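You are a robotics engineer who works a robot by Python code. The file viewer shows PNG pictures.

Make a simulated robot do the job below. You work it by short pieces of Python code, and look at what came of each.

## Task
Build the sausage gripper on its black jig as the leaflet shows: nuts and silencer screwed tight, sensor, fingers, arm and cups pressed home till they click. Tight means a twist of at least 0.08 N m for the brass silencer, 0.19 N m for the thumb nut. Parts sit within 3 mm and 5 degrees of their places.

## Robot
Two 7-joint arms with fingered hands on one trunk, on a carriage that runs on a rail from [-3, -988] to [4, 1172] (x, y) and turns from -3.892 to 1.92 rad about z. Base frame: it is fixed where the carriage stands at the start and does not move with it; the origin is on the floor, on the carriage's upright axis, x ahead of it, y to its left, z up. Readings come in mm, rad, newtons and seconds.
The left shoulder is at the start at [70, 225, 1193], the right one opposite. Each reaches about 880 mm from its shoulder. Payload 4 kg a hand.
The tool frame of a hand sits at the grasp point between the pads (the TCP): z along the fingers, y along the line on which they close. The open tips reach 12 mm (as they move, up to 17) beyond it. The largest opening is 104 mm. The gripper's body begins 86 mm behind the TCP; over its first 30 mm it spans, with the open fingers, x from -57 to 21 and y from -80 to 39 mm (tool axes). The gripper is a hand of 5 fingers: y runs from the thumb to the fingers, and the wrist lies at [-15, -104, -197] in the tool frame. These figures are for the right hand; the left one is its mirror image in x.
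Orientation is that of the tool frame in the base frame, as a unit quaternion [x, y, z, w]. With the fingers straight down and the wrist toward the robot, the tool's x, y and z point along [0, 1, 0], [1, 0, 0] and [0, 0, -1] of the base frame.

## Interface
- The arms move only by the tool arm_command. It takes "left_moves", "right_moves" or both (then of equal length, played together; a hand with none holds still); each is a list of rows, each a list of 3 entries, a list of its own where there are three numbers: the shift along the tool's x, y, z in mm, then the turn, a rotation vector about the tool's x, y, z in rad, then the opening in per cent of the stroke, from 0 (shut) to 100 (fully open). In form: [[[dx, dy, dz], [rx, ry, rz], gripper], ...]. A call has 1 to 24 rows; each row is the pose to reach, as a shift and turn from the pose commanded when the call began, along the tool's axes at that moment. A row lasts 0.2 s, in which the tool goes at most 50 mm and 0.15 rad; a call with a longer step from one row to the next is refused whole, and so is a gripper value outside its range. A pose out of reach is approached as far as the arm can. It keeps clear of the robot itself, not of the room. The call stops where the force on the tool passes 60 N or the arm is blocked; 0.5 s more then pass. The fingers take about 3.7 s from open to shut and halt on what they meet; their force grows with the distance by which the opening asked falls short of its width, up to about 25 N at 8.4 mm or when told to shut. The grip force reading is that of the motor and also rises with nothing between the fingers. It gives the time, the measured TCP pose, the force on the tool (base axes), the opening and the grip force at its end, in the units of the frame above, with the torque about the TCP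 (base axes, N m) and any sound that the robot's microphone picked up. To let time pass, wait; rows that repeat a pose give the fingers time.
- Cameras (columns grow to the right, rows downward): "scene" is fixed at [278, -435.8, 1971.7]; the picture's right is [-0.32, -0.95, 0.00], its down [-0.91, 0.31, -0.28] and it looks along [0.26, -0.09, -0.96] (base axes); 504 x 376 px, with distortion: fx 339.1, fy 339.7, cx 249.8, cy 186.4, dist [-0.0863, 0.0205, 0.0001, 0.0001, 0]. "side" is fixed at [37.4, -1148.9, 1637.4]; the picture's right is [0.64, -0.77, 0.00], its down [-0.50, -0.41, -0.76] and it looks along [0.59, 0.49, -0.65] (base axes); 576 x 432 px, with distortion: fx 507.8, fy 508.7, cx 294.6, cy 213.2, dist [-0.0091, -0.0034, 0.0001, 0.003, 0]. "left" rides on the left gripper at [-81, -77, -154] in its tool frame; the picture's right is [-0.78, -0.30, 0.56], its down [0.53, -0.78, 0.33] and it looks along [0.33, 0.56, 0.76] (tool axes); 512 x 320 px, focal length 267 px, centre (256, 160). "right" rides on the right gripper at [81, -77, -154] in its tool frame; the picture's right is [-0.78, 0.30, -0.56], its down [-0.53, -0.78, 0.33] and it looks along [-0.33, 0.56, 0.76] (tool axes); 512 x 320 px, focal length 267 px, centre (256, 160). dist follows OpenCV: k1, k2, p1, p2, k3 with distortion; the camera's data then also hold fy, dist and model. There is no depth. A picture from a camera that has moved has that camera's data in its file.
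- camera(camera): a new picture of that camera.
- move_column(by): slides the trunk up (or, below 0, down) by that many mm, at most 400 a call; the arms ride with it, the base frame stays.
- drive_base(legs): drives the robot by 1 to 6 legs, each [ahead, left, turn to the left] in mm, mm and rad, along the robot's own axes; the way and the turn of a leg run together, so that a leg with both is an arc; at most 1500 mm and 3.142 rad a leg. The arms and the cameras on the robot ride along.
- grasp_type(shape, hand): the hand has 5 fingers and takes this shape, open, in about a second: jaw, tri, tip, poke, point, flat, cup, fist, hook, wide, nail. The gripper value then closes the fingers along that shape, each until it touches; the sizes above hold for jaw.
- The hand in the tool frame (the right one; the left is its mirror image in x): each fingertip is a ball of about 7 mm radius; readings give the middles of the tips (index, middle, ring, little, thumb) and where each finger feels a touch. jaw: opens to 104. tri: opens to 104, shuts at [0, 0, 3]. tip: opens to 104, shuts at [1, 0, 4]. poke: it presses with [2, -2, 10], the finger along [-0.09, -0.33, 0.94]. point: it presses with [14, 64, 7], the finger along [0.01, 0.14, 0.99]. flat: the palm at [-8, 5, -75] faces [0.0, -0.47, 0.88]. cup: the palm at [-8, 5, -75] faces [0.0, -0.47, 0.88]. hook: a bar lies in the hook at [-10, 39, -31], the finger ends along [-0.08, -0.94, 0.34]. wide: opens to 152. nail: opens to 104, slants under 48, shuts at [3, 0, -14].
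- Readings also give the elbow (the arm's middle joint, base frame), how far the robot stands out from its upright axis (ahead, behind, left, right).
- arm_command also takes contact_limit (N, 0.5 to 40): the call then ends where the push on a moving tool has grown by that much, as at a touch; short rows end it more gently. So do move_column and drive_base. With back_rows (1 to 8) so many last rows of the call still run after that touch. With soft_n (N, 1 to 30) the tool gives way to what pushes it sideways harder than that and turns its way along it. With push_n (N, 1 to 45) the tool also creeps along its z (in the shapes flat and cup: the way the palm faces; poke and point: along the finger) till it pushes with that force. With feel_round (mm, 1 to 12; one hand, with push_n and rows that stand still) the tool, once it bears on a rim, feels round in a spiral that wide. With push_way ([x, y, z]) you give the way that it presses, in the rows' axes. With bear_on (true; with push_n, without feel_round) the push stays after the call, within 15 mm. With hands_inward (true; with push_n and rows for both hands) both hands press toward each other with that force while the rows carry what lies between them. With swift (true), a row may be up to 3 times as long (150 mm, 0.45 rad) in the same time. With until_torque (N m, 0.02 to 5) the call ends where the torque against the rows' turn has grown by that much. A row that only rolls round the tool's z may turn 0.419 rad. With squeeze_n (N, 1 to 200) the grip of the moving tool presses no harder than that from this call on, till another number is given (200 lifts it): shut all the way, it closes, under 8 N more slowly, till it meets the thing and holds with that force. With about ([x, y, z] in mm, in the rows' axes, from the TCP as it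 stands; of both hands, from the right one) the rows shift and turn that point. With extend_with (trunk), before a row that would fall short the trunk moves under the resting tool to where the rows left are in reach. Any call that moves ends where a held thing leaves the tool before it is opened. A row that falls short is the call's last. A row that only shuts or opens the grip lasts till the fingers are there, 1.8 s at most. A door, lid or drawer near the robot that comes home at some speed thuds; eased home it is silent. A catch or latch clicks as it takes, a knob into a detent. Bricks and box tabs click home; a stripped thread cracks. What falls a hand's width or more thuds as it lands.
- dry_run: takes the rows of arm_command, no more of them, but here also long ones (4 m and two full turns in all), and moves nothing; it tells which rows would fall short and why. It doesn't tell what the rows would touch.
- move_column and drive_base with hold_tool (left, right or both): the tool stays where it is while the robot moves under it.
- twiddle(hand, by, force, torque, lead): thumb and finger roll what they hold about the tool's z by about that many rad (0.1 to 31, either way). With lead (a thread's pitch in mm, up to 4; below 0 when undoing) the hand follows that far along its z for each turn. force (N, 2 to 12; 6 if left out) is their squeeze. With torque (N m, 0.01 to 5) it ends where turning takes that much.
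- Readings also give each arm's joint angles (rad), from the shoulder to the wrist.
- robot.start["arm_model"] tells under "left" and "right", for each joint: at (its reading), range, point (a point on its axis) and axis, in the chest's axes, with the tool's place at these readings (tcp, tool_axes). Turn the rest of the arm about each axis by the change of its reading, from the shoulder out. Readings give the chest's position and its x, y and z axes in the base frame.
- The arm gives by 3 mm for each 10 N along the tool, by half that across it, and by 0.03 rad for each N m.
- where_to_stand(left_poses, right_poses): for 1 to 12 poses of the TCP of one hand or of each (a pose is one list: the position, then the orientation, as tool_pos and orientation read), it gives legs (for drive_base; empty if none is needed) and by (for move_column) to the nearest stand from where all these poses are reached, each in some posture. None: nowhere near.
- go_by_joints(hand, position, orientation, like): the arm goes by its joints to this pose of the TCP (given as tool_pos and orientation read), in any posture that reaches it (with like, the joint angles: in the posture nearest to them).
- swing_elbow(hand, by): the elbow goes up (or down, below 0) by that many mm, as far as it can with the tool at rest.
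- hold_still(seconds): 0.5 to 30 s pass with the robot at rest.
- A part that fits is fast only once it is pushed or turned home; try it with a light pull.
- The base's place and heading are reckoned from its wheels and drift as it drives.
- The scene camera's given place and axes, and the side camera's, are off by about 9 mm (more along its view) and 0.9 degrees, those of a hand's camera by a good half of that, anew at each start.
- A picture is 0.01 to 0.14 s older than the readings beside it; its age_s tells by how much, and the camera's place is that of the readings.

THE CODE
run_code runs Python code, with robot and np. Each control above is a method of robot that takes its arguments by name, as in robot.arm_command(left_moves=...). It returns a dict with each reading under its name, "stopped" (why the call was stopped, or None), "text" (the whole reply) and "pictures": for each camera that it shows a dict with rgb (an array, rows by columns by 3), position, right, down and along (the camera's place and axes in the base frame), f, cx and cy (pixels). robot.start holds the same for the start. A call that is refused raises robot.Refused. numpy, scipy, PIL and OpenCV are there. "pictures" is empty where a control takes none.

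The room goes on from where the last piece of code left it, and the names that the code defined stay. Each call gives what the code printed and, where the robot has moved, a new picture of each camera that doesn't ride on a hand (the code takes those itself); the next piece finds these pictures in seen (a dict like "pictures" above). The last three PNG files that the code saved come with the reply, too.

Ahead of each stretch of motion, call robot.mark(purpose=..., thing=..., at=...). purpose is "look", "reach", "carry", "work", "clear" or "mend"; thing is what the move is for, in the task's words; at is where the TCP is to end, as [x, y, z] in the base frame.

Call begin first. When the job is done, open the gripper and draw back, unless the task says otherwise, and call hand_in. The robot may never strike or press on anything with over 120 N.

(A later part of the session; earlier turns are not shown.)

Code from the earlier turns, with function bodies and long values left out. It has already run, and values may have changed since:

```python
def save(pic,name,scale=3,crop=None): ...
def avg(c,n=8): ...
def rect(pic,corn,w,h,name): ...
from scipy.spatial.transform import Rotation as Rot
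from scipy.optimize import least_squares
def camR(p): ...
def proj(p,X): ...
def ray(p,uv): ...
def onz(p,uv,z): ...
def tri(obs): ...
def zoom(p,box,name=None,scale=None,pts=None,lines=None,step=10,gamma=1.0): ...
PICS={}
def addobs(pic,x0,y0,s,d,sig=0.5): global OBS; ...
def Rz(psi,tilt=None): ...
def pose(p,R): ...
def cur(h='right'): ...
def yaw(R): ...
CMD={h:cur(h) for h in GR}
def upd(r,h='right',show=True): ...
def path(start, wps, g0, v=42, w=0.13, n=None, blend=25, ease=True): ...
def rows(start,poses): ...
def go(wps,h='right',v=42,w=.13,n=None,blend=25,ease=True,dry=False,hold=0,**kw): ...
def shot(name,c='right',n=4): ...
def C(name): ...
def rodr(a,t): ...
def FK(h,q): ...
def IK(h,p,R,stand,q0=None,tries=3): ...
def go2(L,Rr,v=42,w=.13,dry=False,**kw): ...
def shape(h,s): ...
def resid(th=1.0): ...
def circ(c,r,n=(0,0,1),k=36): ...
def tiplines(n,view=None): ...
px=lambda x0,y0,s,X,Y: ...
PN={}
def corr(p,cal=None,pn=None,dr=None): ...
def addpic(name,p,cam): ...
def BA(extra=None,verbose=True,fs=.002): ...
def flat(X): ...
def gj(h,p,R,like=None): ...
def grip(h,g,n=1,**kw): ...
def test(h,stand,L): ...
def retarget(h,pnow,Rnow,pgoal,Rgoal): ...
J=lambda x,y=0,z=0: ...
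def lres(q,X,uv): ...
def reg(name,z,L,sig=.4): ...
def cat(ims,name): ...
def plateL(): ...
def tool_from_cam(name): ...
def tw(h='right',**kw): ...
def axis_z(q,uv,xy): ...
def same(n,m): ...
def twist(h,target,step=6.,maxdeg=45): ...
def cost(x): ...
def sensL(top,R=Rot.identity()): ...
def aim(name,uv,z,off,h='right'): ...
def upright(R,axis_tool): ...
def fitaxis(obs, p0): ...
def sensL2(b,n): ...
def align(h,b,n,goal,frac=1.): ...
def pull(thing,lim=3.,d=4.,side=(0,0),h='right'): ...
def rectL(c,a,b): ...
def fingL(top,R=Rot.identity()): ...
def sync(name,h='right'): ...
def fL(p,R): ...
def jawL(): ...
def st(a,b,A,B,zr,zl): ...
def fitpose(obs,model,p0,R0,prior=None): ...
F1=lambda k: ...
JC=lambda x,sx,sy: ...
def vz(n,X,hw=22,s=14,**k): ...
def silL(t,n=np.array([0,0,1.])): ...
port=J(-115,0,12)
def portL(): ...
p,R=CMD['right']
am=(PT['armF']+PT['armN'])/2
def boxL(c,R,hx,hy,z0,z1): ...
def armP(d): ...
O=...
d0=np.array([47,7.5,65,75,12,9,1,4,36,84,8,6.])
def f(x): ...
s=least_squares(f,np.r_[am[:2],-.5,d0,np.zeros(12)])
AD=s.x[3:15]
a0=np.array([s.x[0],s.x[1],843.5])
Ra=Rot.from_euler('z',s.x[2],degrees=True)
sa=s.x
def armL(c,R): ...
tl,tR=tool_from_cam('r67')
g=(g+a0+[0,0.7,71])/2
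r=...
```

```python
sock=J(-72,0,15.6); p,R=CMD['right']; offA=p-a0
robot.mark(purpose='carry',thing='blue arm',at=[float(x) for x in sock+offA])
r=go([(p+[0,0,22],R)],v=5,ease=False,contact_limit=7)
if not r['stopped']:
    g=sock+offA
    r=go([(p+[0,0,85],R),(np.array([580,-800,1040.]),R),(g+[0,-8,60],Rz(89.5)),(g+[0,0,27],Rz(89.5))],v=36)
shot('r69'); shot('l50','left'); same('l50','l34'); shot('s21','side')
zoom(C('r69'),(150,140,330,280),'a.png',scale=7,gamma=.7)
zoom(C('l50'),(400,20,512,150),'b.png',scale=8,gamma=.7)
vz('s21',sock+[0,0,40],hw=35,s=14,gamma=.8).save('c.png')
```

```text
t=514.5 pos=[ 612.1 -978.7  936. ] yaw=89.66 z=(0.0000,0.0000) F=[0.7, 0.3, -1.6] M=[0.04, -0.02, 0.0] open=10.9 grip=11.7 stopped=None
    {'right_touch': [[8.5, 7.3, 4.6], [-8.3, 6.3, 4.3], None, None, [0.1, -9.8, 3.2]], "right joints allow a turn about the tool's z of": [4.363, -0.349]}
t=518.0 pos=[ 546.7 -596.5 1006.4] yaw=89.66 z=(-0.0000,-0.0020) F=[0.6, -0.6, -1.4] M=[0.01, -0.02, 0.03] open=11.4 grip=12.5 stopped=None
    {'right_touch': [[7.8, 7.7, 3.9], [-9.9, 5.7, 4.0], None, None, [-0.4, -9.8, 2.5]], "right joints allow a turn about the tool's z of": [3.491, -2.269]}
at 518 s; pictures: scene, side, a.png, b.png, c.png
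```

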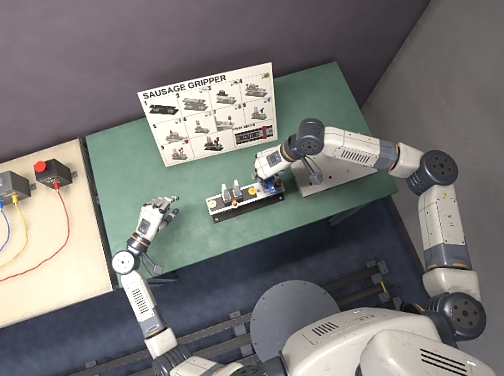

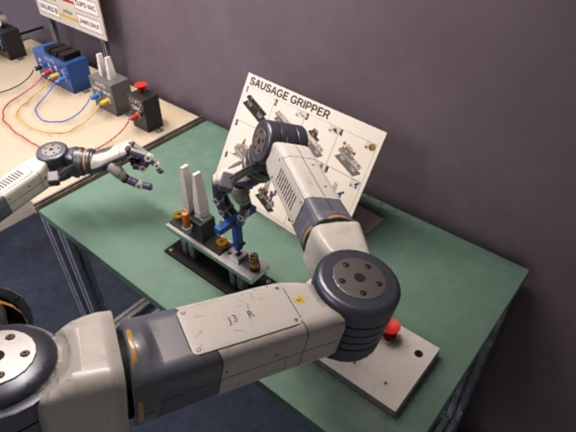

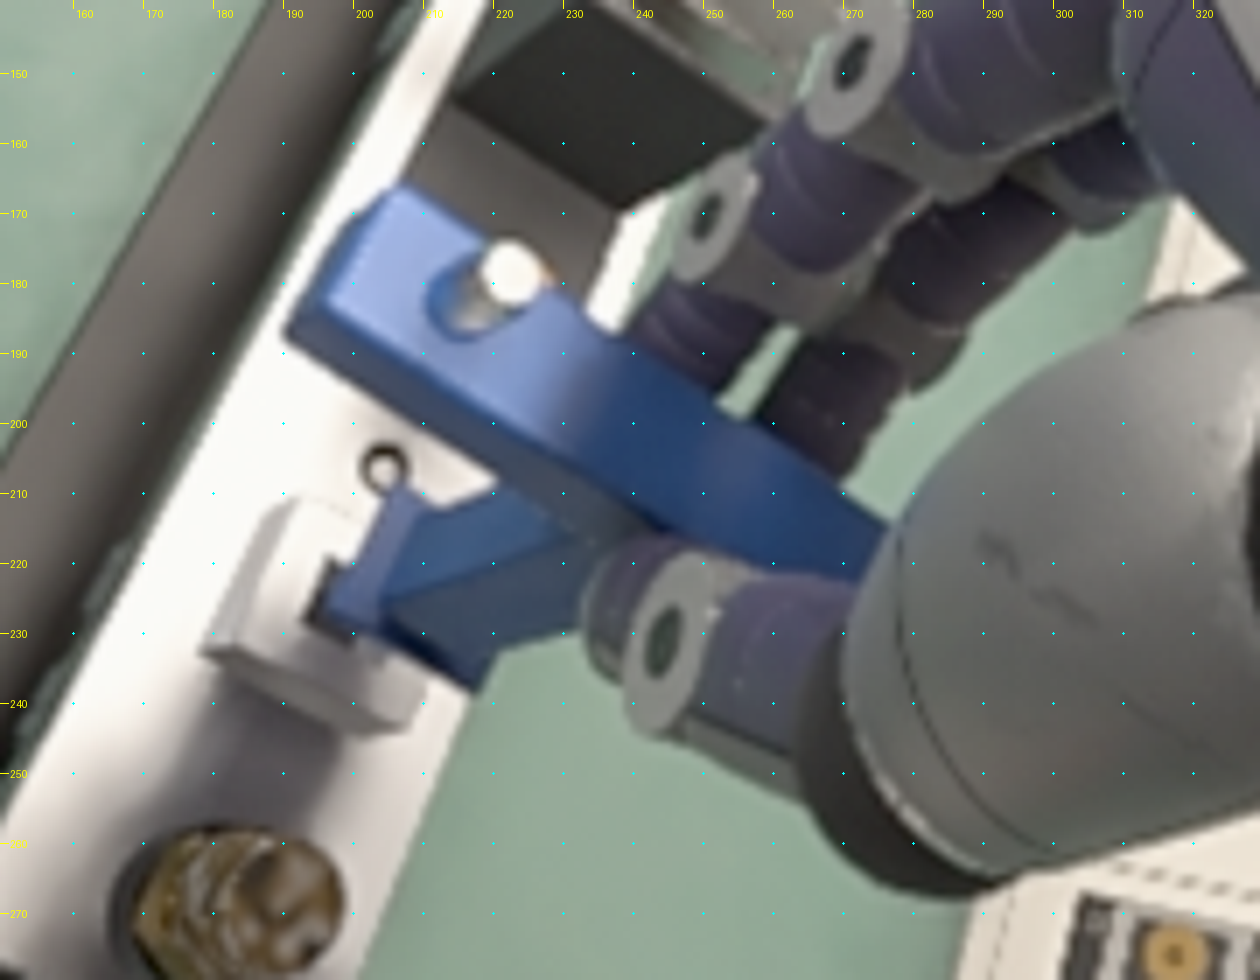

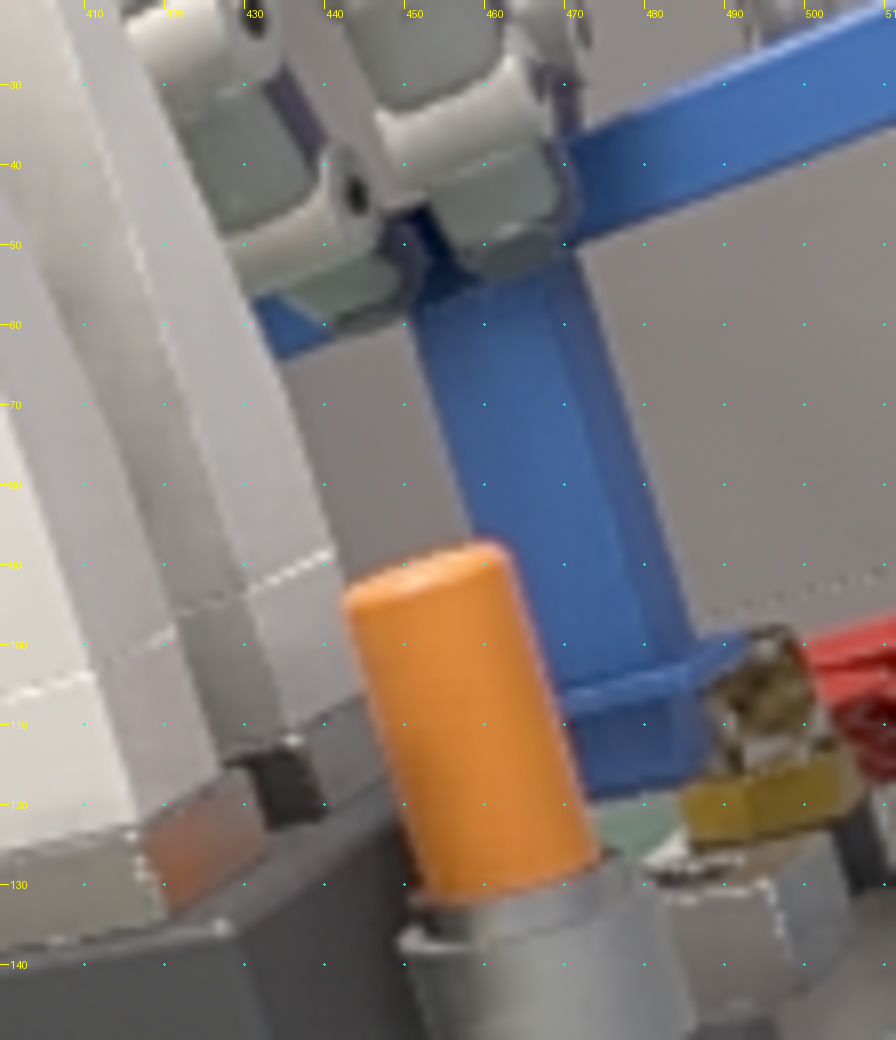

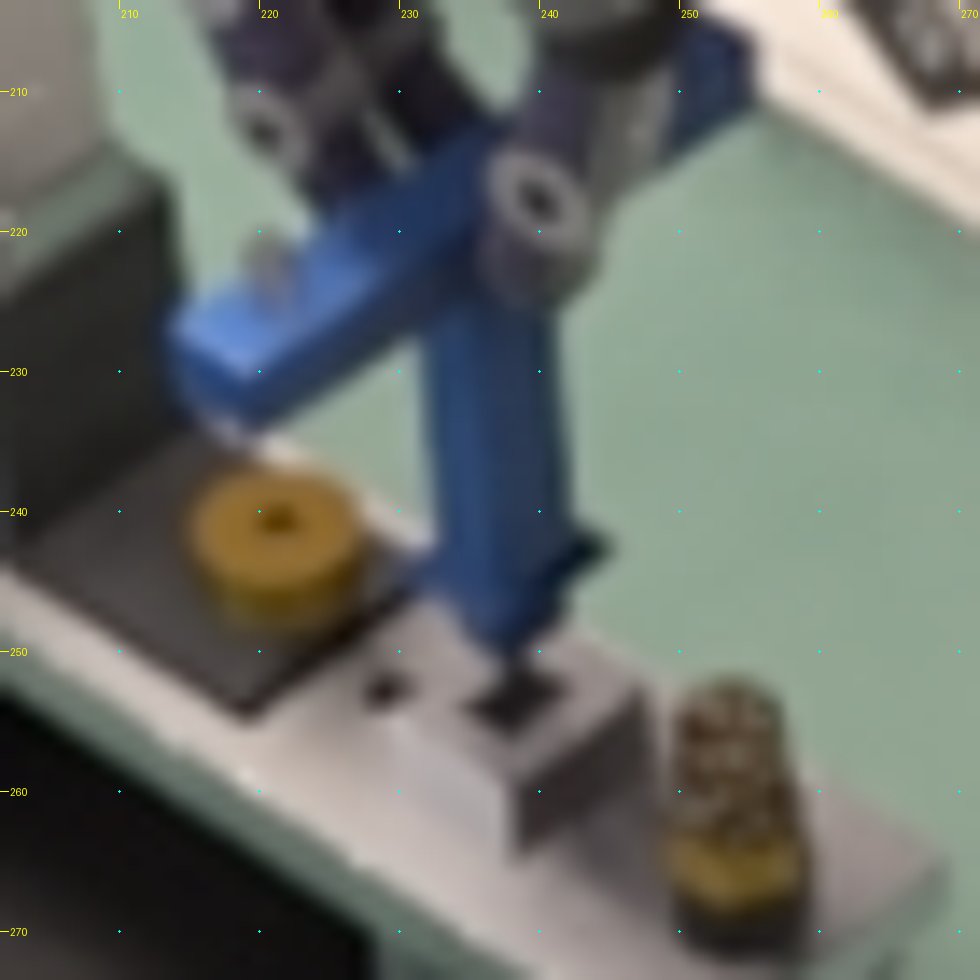

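```python
def relfit(O,model,p0,R0,prior=(6,6,6,5,5,5),sig=.5,show=True):
    # O: (name, zoomspec, fixed [(X,uv)], moving {key:uv})
    def cams(x): return [corr(PICS[n],pn={n:PN.get(n,np.zeros(6))+x[6+6*i:12+6*i]*[1,1,1,1e-3,1e-3,1e-3]}) for i,(n,*_) in enumerate(O)]
    def f(x):
        c=p0+x[:3]; R=Rot.from_rotvec(np.radians(x[3:6]))*R0; res=[]
        for q,(n,z,fx,ob) in zip(cams(x),O):
            for X,v in fx: res.append(lres(q,X,px(*z,*v))/sig)
            for k,v in ob: res.append(lres(q,c+R.apply(model[k] if isinstance(k,str) else k),px(*z,*v))/sig)
        return np.concatenate(res+[x[:6]/prior,x[6:]/np.tile([1.2,1.2,1.2,3,3,3],len(O))])
    s=least_squares(f,np.zeros(6+6*len(O))); cov=np.linalg.inv(s.jac.T@s.jac)
    if show: print('d',s.x[:6],'sd',np.sqrt(np.diag(cov))[:6]); print('cam',s.x[6:]); print('res',s.fun[:-len(s.x)]*sig)
    return p0+s.x[:3],Rot.from_rotvec(np.radians(s.x[3:6]))*R0,cams(s.x)
B=lambda i,j,z=15.6:J(-72+11.75*i,14.7*j,z); K=lambda i,j:J(-72+5.45*i,7.2*j,15.6)
L,w,z0,z1,hx,hy,c0,c1,pg,pz,qx,qy=AD; M=armP(AD)
O=[('r69',(150,140,7),[(B(1,-1),(303,496)),(B(-1,-1),(232,646)),(B(-1,1),(408,728)),(B(-1,-1,0),(199,655)),(B(1,-1,0),(270,512)),(K(1,-1),(331,555)),(K(-1,-1),(302,621)),(J(-45),(385,467))],
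 [('tNp',(396,182)),('tNm',(326,307)),('bNm',(281,338)),('pN',(511,273)),('cNm',(326,611)),('cFm',(475,695)),('CNp',(397,482)),('eTp',(860,503)),('eqN',(520,548))]),
('l50',(400,20,8),[(B(1,-1),(768,883)),(B(-1,-1),(828,832)),(B(1,-1,0),(797,997)),(B(-1,-1,0),(855,935)),(K(-1,-1),(742,858)),(port,(778,816))],
 [((-6.9,5.1,-13.5),(678,793)),('CNp',(684,660)),((-hx,-hy,c1),(745,630)),('eqN',(577,250)),('eqN',(695,640)),([(qx,qy,c1),(qx,qy,z0)],(410,318)),([(qx,qy,c1),(qx,qy,z0)],(472,535)),('eTp',(600,132)),('eTp',(850,22)),([(-L,w,z0),(L,w,z0)],(620,234)),([(-L,w,z0),(L,w,z0)],(880,130)),([(-L,w,z0),(L,w,z0)],(300,353))]),
('s21',(202,204,14),[(B(-1,-1),(513,790)),(B(-1,-1,0),(517,862)),(B(-1,1),(648,688)),(K(1,-1),(462,710)),(K(-1,-1),(513,739)),(K(-1,1),(567,693))],
 [('tNm',(248,378)),('bNm',(252,432)),('tNp',(170,327)),('pN',(268,250)),('tFm',(760,48)),((hx,-hy,2),(613,548)),('eqF',(568,480)),('eqF',(556,330)),([(-qx,qy,c1),(-qx,qy,z0)],(432,500)),([(-qx,qy,c1),(-qx,qy,z0)],(420,350))])]
Rs=Rot.from_euler('z',-0.4,degrees=True)
c,Rc,cams=relfit(O,M,sock+[0,0,27],Rs)
TL=lambda c,R:armL(c,R)+boxL(c,R,6.9,5.1,-13.5,0)
zoom(cams[0],(150,140,330,280),'a.png',scale=7,gamma=.7,lines=TL(c,Rc)+portL())
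zoom(cams[1],(400,20,512,150),'b.png',scale=8,gamma=.7,lines=TL(c,Rc)+portL())
zoom(cams[2],(202,204,272,274),'c.png',scale=14,gamma=.8,lines=TL(c,Rc)+portL())
```

```text
d [-0.47 -0.49 -0.8  -0.45  0.26 -2.64] sd [0.2  0.29 0.3  0.3  0.19 0.35]
cam [-1.43 -0.96 -1.85  3.1   0.88  0.08 -1.57 -0.66 -0.05  1.92  3.65  4.55  0.    0.    0.    0.    0.    0.  ]
res [ 0.33 -0.2   0.33 -0.41  0.21  0.51 -0.28  0.05 -0.46  0.07 -0.03  0.21 -0.4   0.6   0.28  0.45 -0.2  -0.09  0.03 -0.62 -0.32 -0.6  -0.22  0.58 -0.03 -0.16
 -0.13  0.29  0.6  -0.64  0.25 -0.44  0.11  0.08 -0.23 -0.    0.53 -0.39  0.24  0.38 -0.03 -0.1  -0.6   0.01  1.51 -0.13  0.14  1.12 -0.23  0.04  1.09  1.03
 -0.08 -0.77 -0.05  0.39 -0.95 -0.63 -0.31  0.07  0.48  0.32  0.77  0.48 -0.24  0.17  0.28  0.41  0.64  1.48  0.03  0.    0.13  0.33  1.11  0.18  0.18  0.1
 -0.02  0.3  -0.68  0.56  0.4  -0.21 -0.11 -0.57 -0.29]
at 518 s; pictures: a.png, b.png, c.png
```

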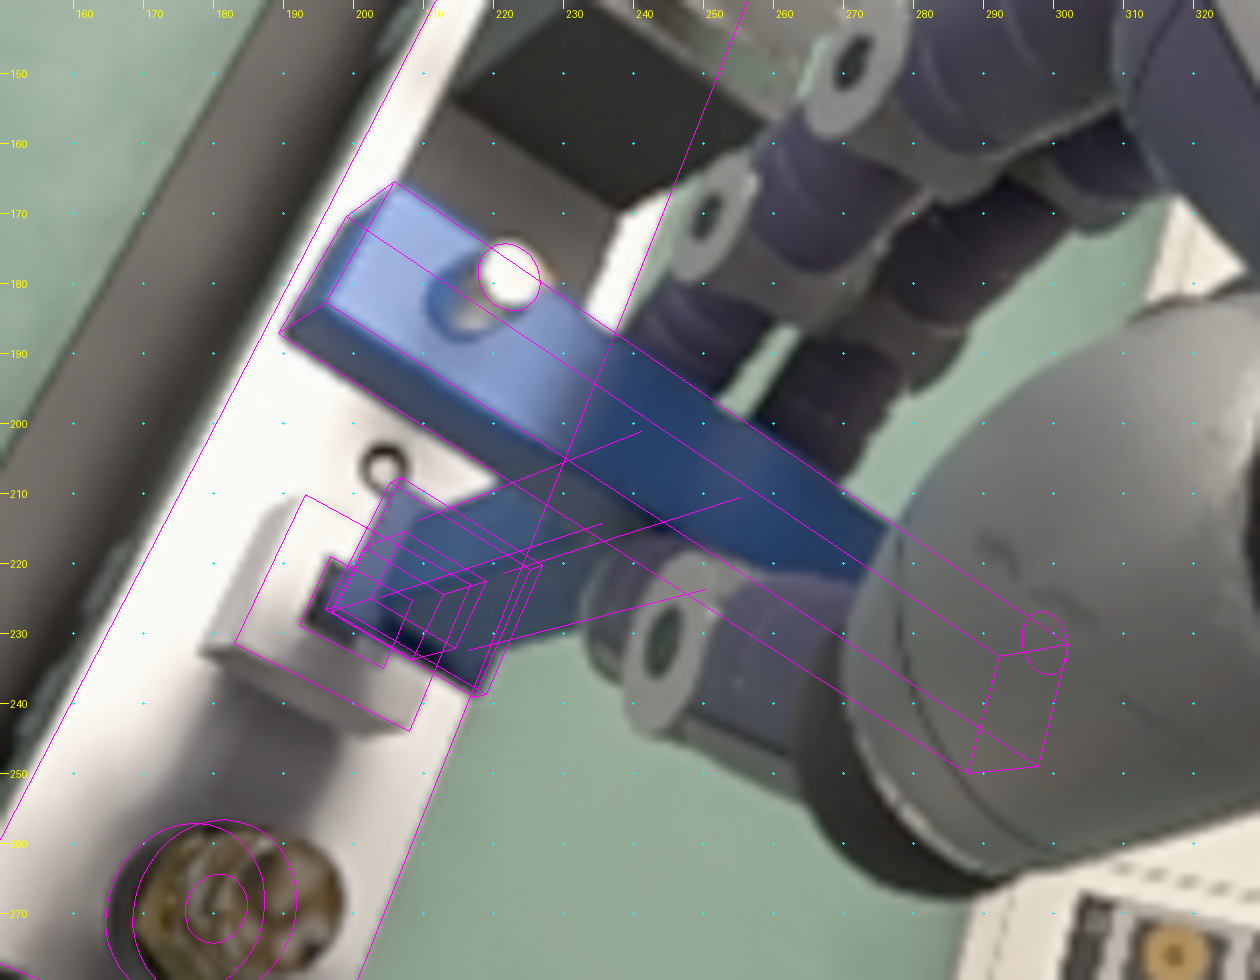

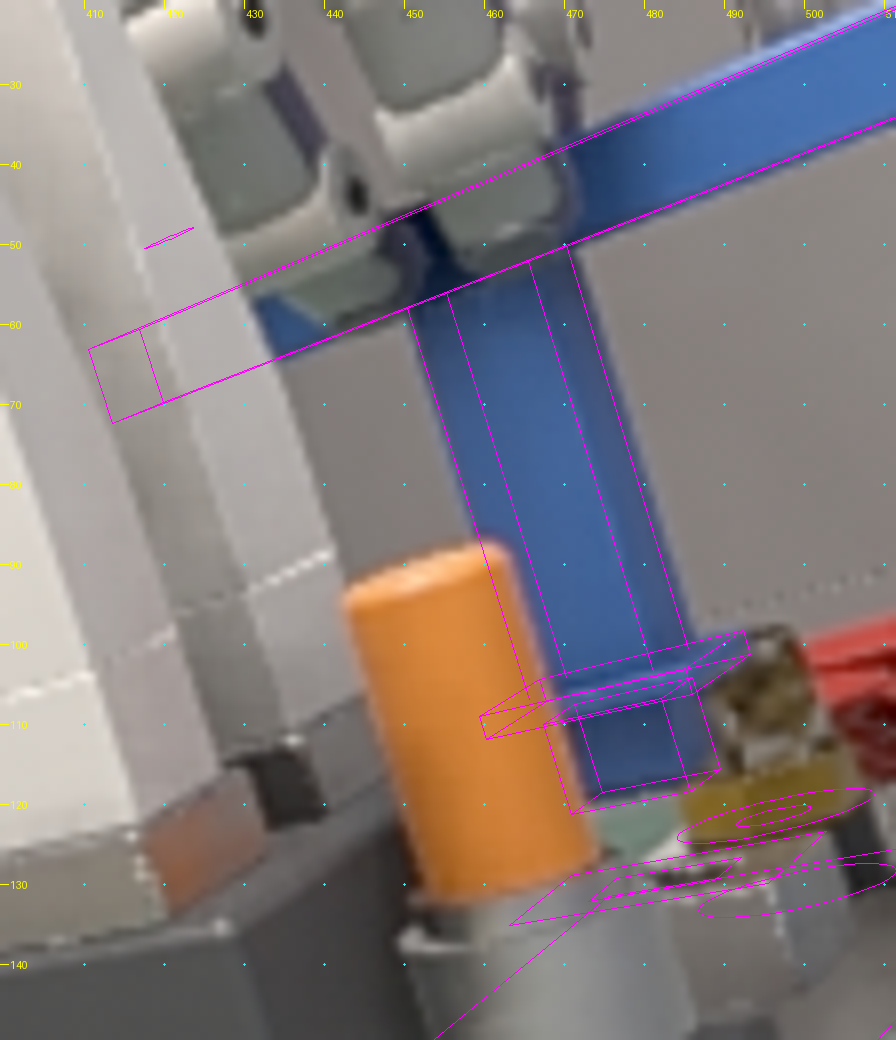

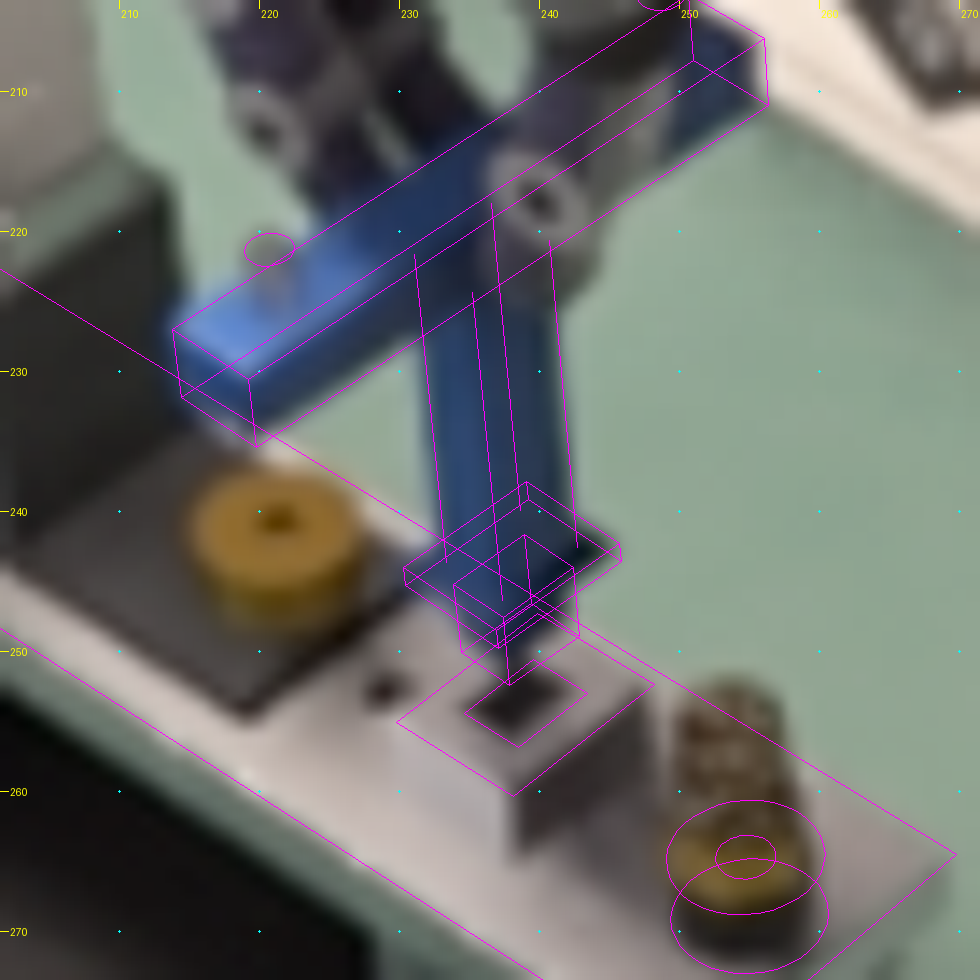

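```python
gp,gR=retarget('right',c,Rc,sock,Rs); print(gp,yaw(gR),CMD['right'][0])
r=go([(gp+[0,0,15.5],gR)],n=4)
shot('r70'); shot('l51','left'); same('l51','l34'); shot('s22','side')
ql=dict(cams[1]); ql['rgb']=C('l51')['rgb']; QL=cams[1]
cc=sock+[0,0,15.5]
zoom(C('r70'),(160,150,290,260),'a.png',scale=9,gamma=.7,lines=TL(cc,Rs)[:12]+portL())
zoom(ql,(440,70,512,150),'b.png',scale=12,gamma=.7,lines=TL(cc,Rs)+portL()[3:5])
zoom(C('s22'),(202,204,272,274),'c.png',scale=14,gamma=.8,lines=TL(cc,Rs)[:12]+portL()[4:5])
```

```text
[ 547.4  -597.23  980.31] 92.13680319066297 [ 547.26 -597.19 1006.52]
t=519.3 pos=[ 549.  -596.2  995.5] yaw=92.29 z=(0.0018,0.0100) F=[0.2, 0.7, -1.5] M=[-0.01, 0.0, 0.03] open=10.5 grip=12.2 stopped=None
    {'right_touch': [[9.4, 6.1, 4.2], [-10.3, 5.9, 3.8], None, None, [-0.9, -10.5, 3.1]], "right joints allow a turn about the tool's z of": [3.491, -2.269]}
at 519 s; pictures: scene, side, a.png, b.png, c.png
```

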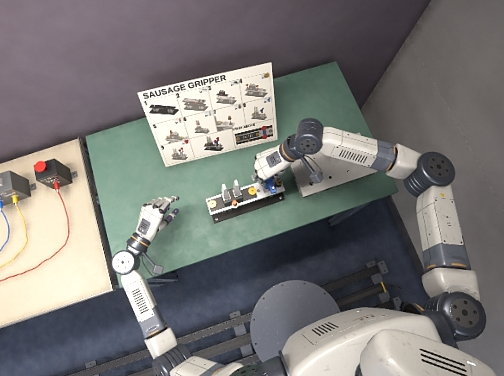

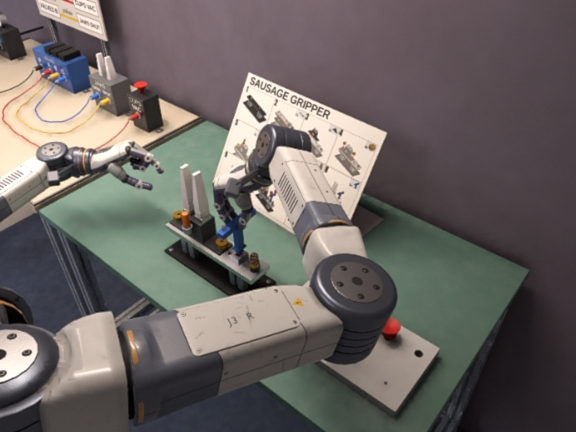

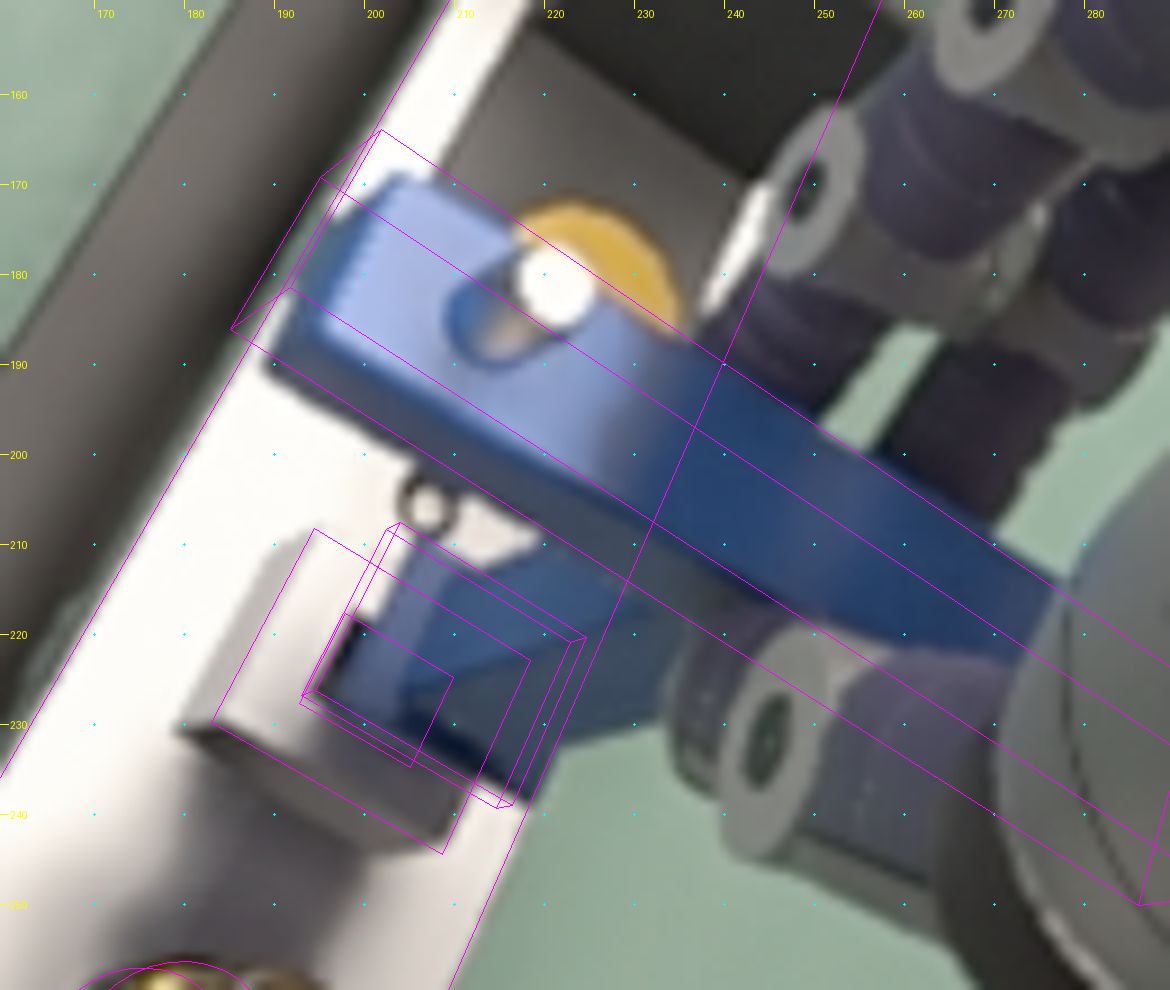

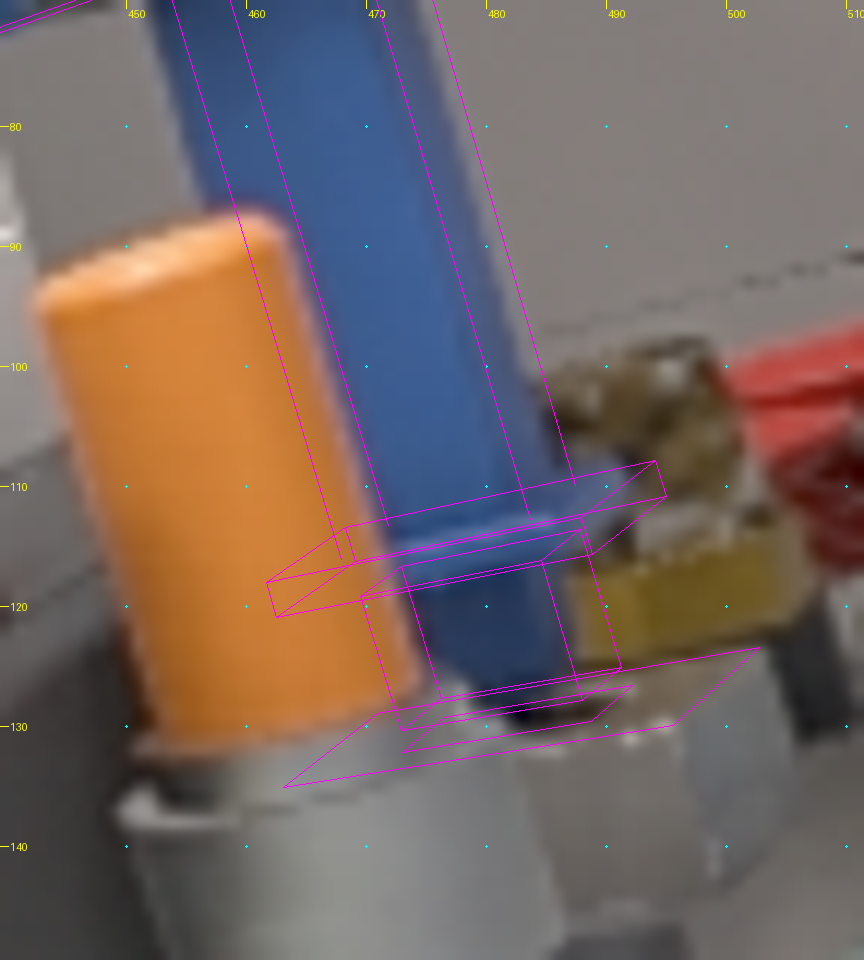

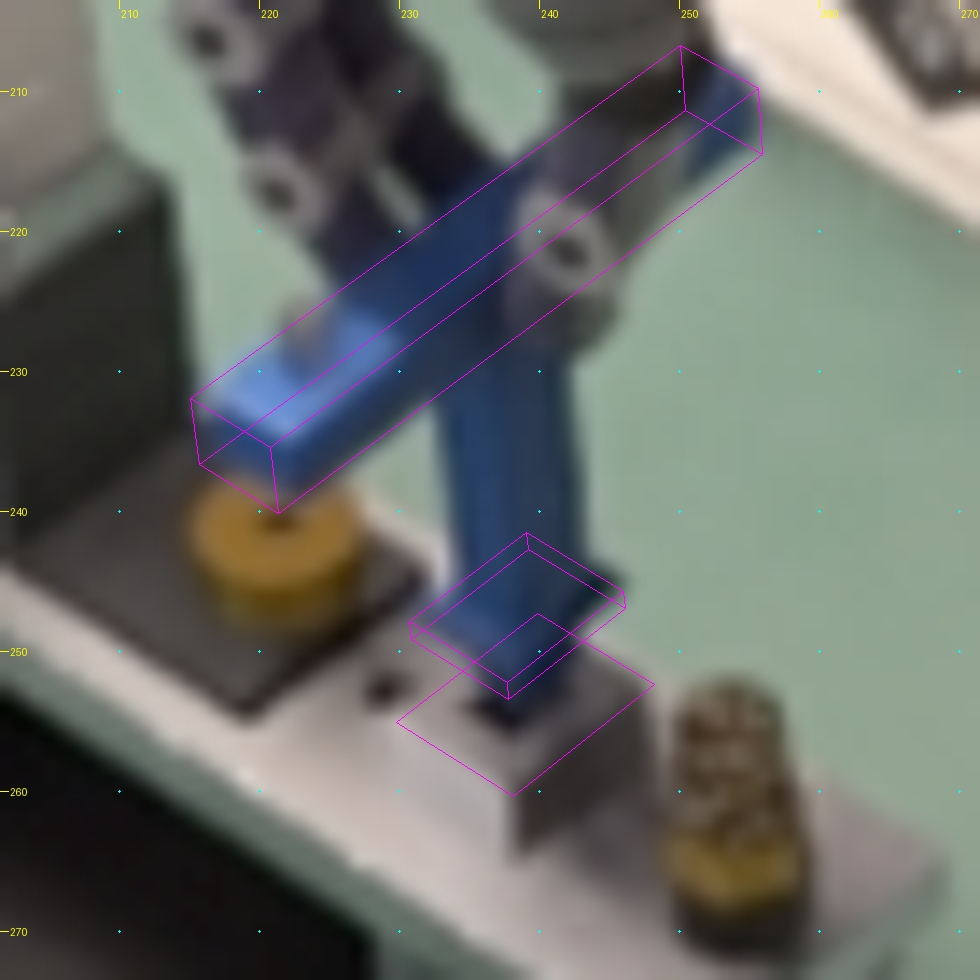

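```python
cv=lambda L_,za,zb:[(X,tuple((np.array(px(*za,*v))-zb[:2]+.5)*zb[2])) for X,v in L_]
O2=[('r70',(160,150,9),[(B(1,-1),(311,530)),(B(-1,-1),(213,722)),(B(-1,1),(442,842)),(B(-1,-1,0),(172,734)),(K(1,-1),(355,617)),(K(-1,-1),(312,693)),(J(-45),(428,508))],
 [('tNp',(398,170)),('tNm',(317,330)),('bNm',(259,372)),('pN',(556,284)),('cNm',(335,703)),('cFm',(535,803)),('CNp',(415,530)),('eTp',(1030,562))]),
('l51',(440,70,12),cv(O[1][2],(400,20,8),(440,70,12)),[('CNp',(557,515)),((-hx,-hy,c1),(628,457)),('eqN',(423,5)),('eqN',(525,365)),([(qx,qy,c1),(qx,qy,z0)],(152,5)),([(qx,qy,c1),(qx,qy,z0)],(207,195))]),
('s22',(202,204,14),O[2][2],[('tNm',(285,437)),('bNm',(290,495)),('tNp',(203,388)),('pN',(305,312)),('tFm',(760,80)),((hx,-hy,2),(628,587)),('eqF',(583,520)),([(-qx,qy,c1),(-qx,qy,z0)],(446,540))])]
c,Rc,cams=relfit(O2,M,sock+[0,0,15.5],Rs)
```

```text
d [1.66 0.48 1.06 0.62 0.04 2.26] sd [0.23 0.3  0.36 0.31 0.21 0.36]
cam [-0.36 -1.15 -2.09  2.97 -0.66 -0.14 -1.08 -0.79  0.64  1.69  3.76  4.2   0.    0.    0.    0.    0.    0.  ]
res [ 1.11 -0.2   0.74 -0.16  0.68  0.95 -0.38  0.55 -0.35 -0.56 -0.59  0.9   0.07 -0.22  0.22 -0.61 -0.08 -0.12 -0.35 -0.55 -0.18  0.47 -0.56 -0.07 -1.04  0.31
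  0.73 -0.32  0.24  0.27  0.1  -0.07 -0.01  0.7  -0.34  0.41  0.41  0.11 -0.1  -0.47 -0.    0.4  -0.55 -0.14 -0.07  1.11  0.86 -0.13 -0.29  0.07  0.48  0.32
  0.77  0.48 -0.24  0.17  0.28  0.41  0.64  1.48  0.03  0.51  0.25  0.67  0.81  0.47  0.39  0.01 -0.15 -0.01 -0.57  0.07 -0.06  0.11 -0.43]
at 519 s; pictures: none, as the robot has not moved
```

```python
Rg=Rot.from_rotvec(np.radians([0.25,0,0.6]))*Rs
gp,gR=retarget('right',c,Rc,sock+[0.2,0,0],Rg); print(gp,yaw(gR))
robot.mark(purpose='work',thing='blue arm',at=[float(x) for x in gp])
r=go([(gp+[0,0,15.5],gR),(gp+[0,0,-3.5],gR)],v=1.5,ease=False,blend=.5,contact_limit=7)
shot('r71'); shot('l52','left'); same('l52','l34'); shot('s23','side')
ql=dict(QL); ql['rgb']=C('l52')['rgb']
zoom(C('r71'),(160,150,290,260),'a.png',scale=9,gamma=.7,lines=TL(sock,Rs)[:12]+portL()[4:5])
zoom(ql,(440,60,512,150),'b.png',scale=11,gamma=.7,lines=TL(sock,Rs)[:6])
zoom(C('s23'),(202,204,272,274),'c.png',scale=14,gamma=.8,lines=TL(sock,Rs)[:6])
```

```text
[ 545.88 -597.22  979.26] 90.47703785303509
t=522.7 pos=[ 546.3 -594.1  978.8] yaw=90.69 z=(0.0060,0.0020) F=[1.7, 1.5, 5.5] M=[-0.03, 0.01, 0.05] open=11.0 grip=12.1 stopped=None
    {'right_touch': [[8.4, 6.1, 2.8], [-9.9, 5.9, 2.3], None, None, [-1.1, -10.1, 3.4]], "right joints allow a turn about the tool's z of": [3.491, -2.269], 'heard': 'snap'}
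at 523 s; pictures: scene, side, a.png, b.png, c.png
```

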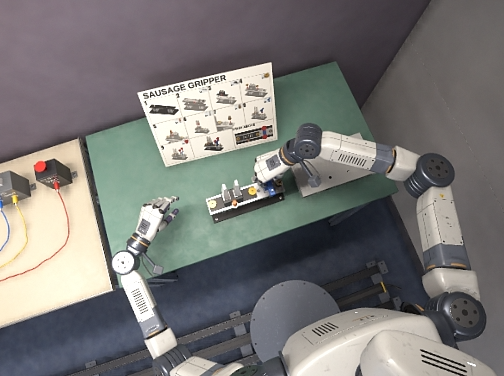

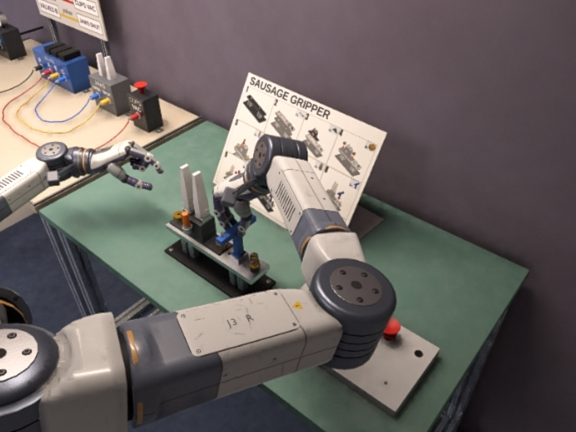

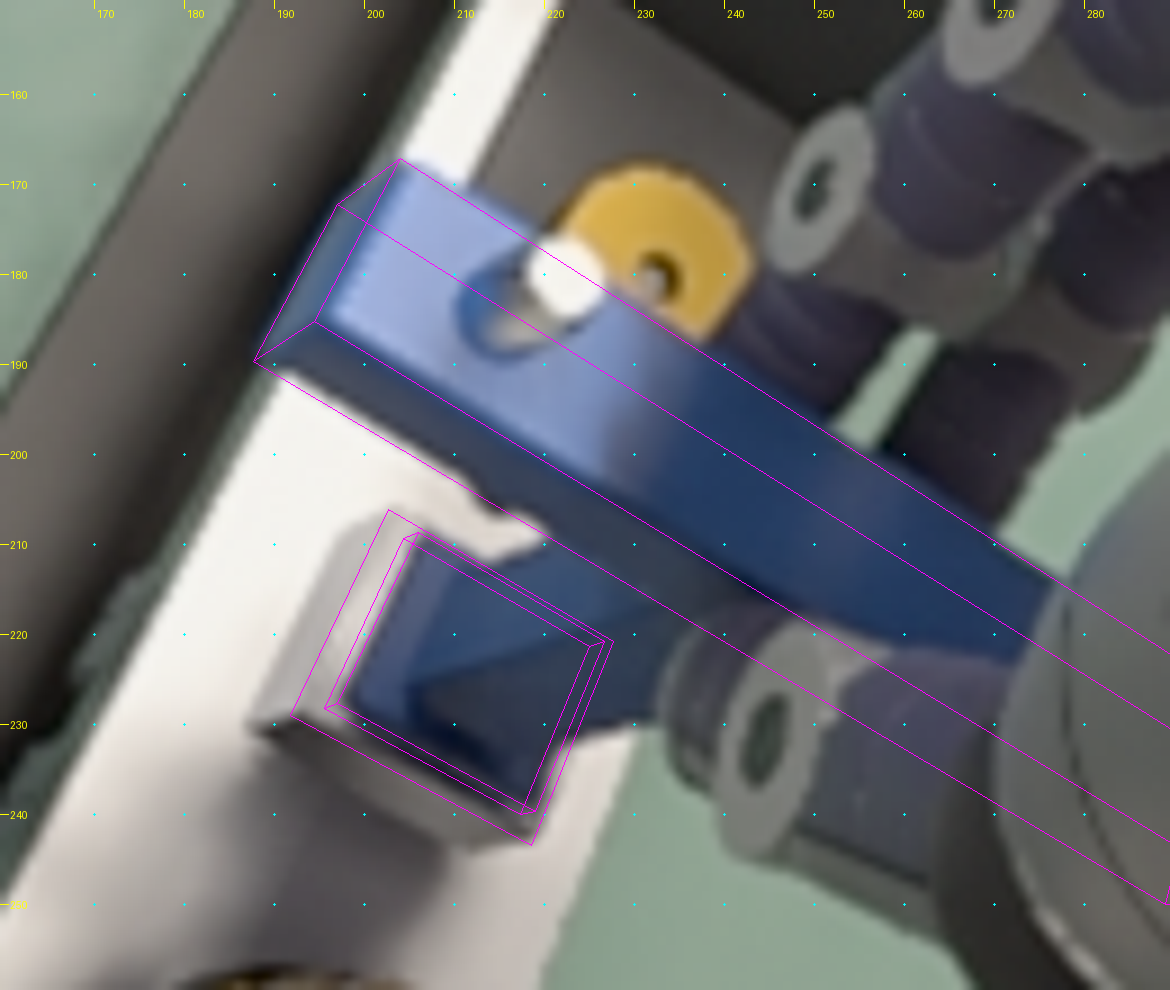

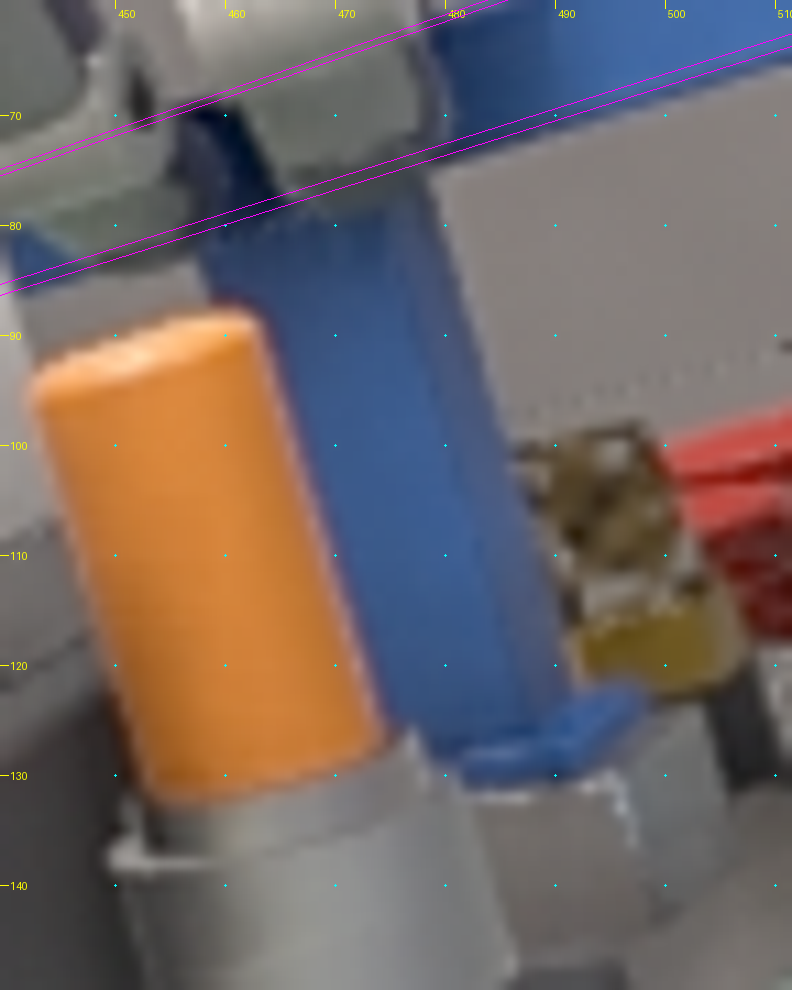

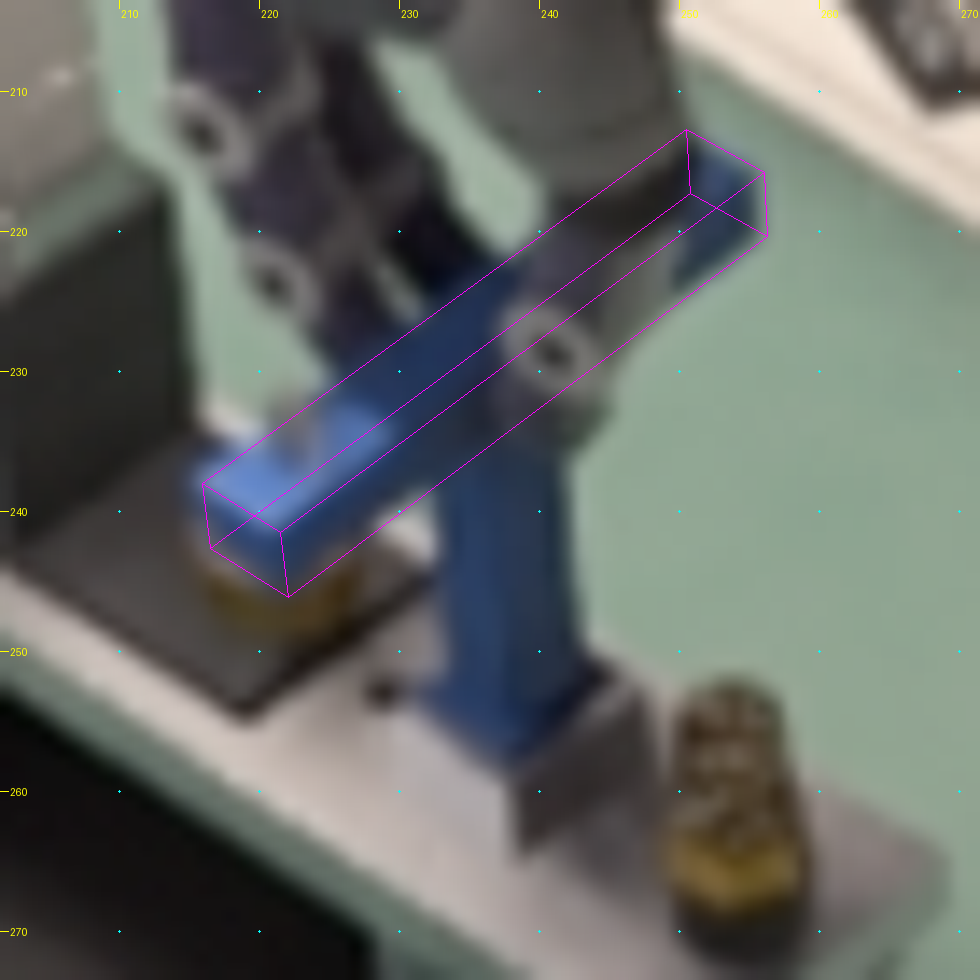

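```python
p,R=CMD['right']
r=go([(p+[0.6,0.6,5.3],R)],n=4,ease=False,hold=2)
shot('r72'); shot('l53','left'); same('l53','l34')
cat([zoom(C(n),(456,90,512,150),scale=11,gamma=.7) for n in ('l52','l53')],'b.png')
```

```text
t=523.9 pos=[ 545.5 -595.9  980.4] yaw=90.69 z=(0.0000,-0.0020) F=[1.3, 2.6, -3.5] M=[-0.01, -0.01, 0.03] open=10.9 grip=12.2 stopped=None
    {'left_mean force': [0.01, -0.09, -0.88], 'right_mean force': [0.36, 2.71, -2.52], 'right_touch': [[7.3, 5.4, 4.1], [-10.3, 6.2, 4.4], None, None, [0.6, -9.9, 2.7]], "right joints allow a turn about the tool's z of": [3.491, -2.269]}
at 524 s; pictures: scene, side, b.png
```

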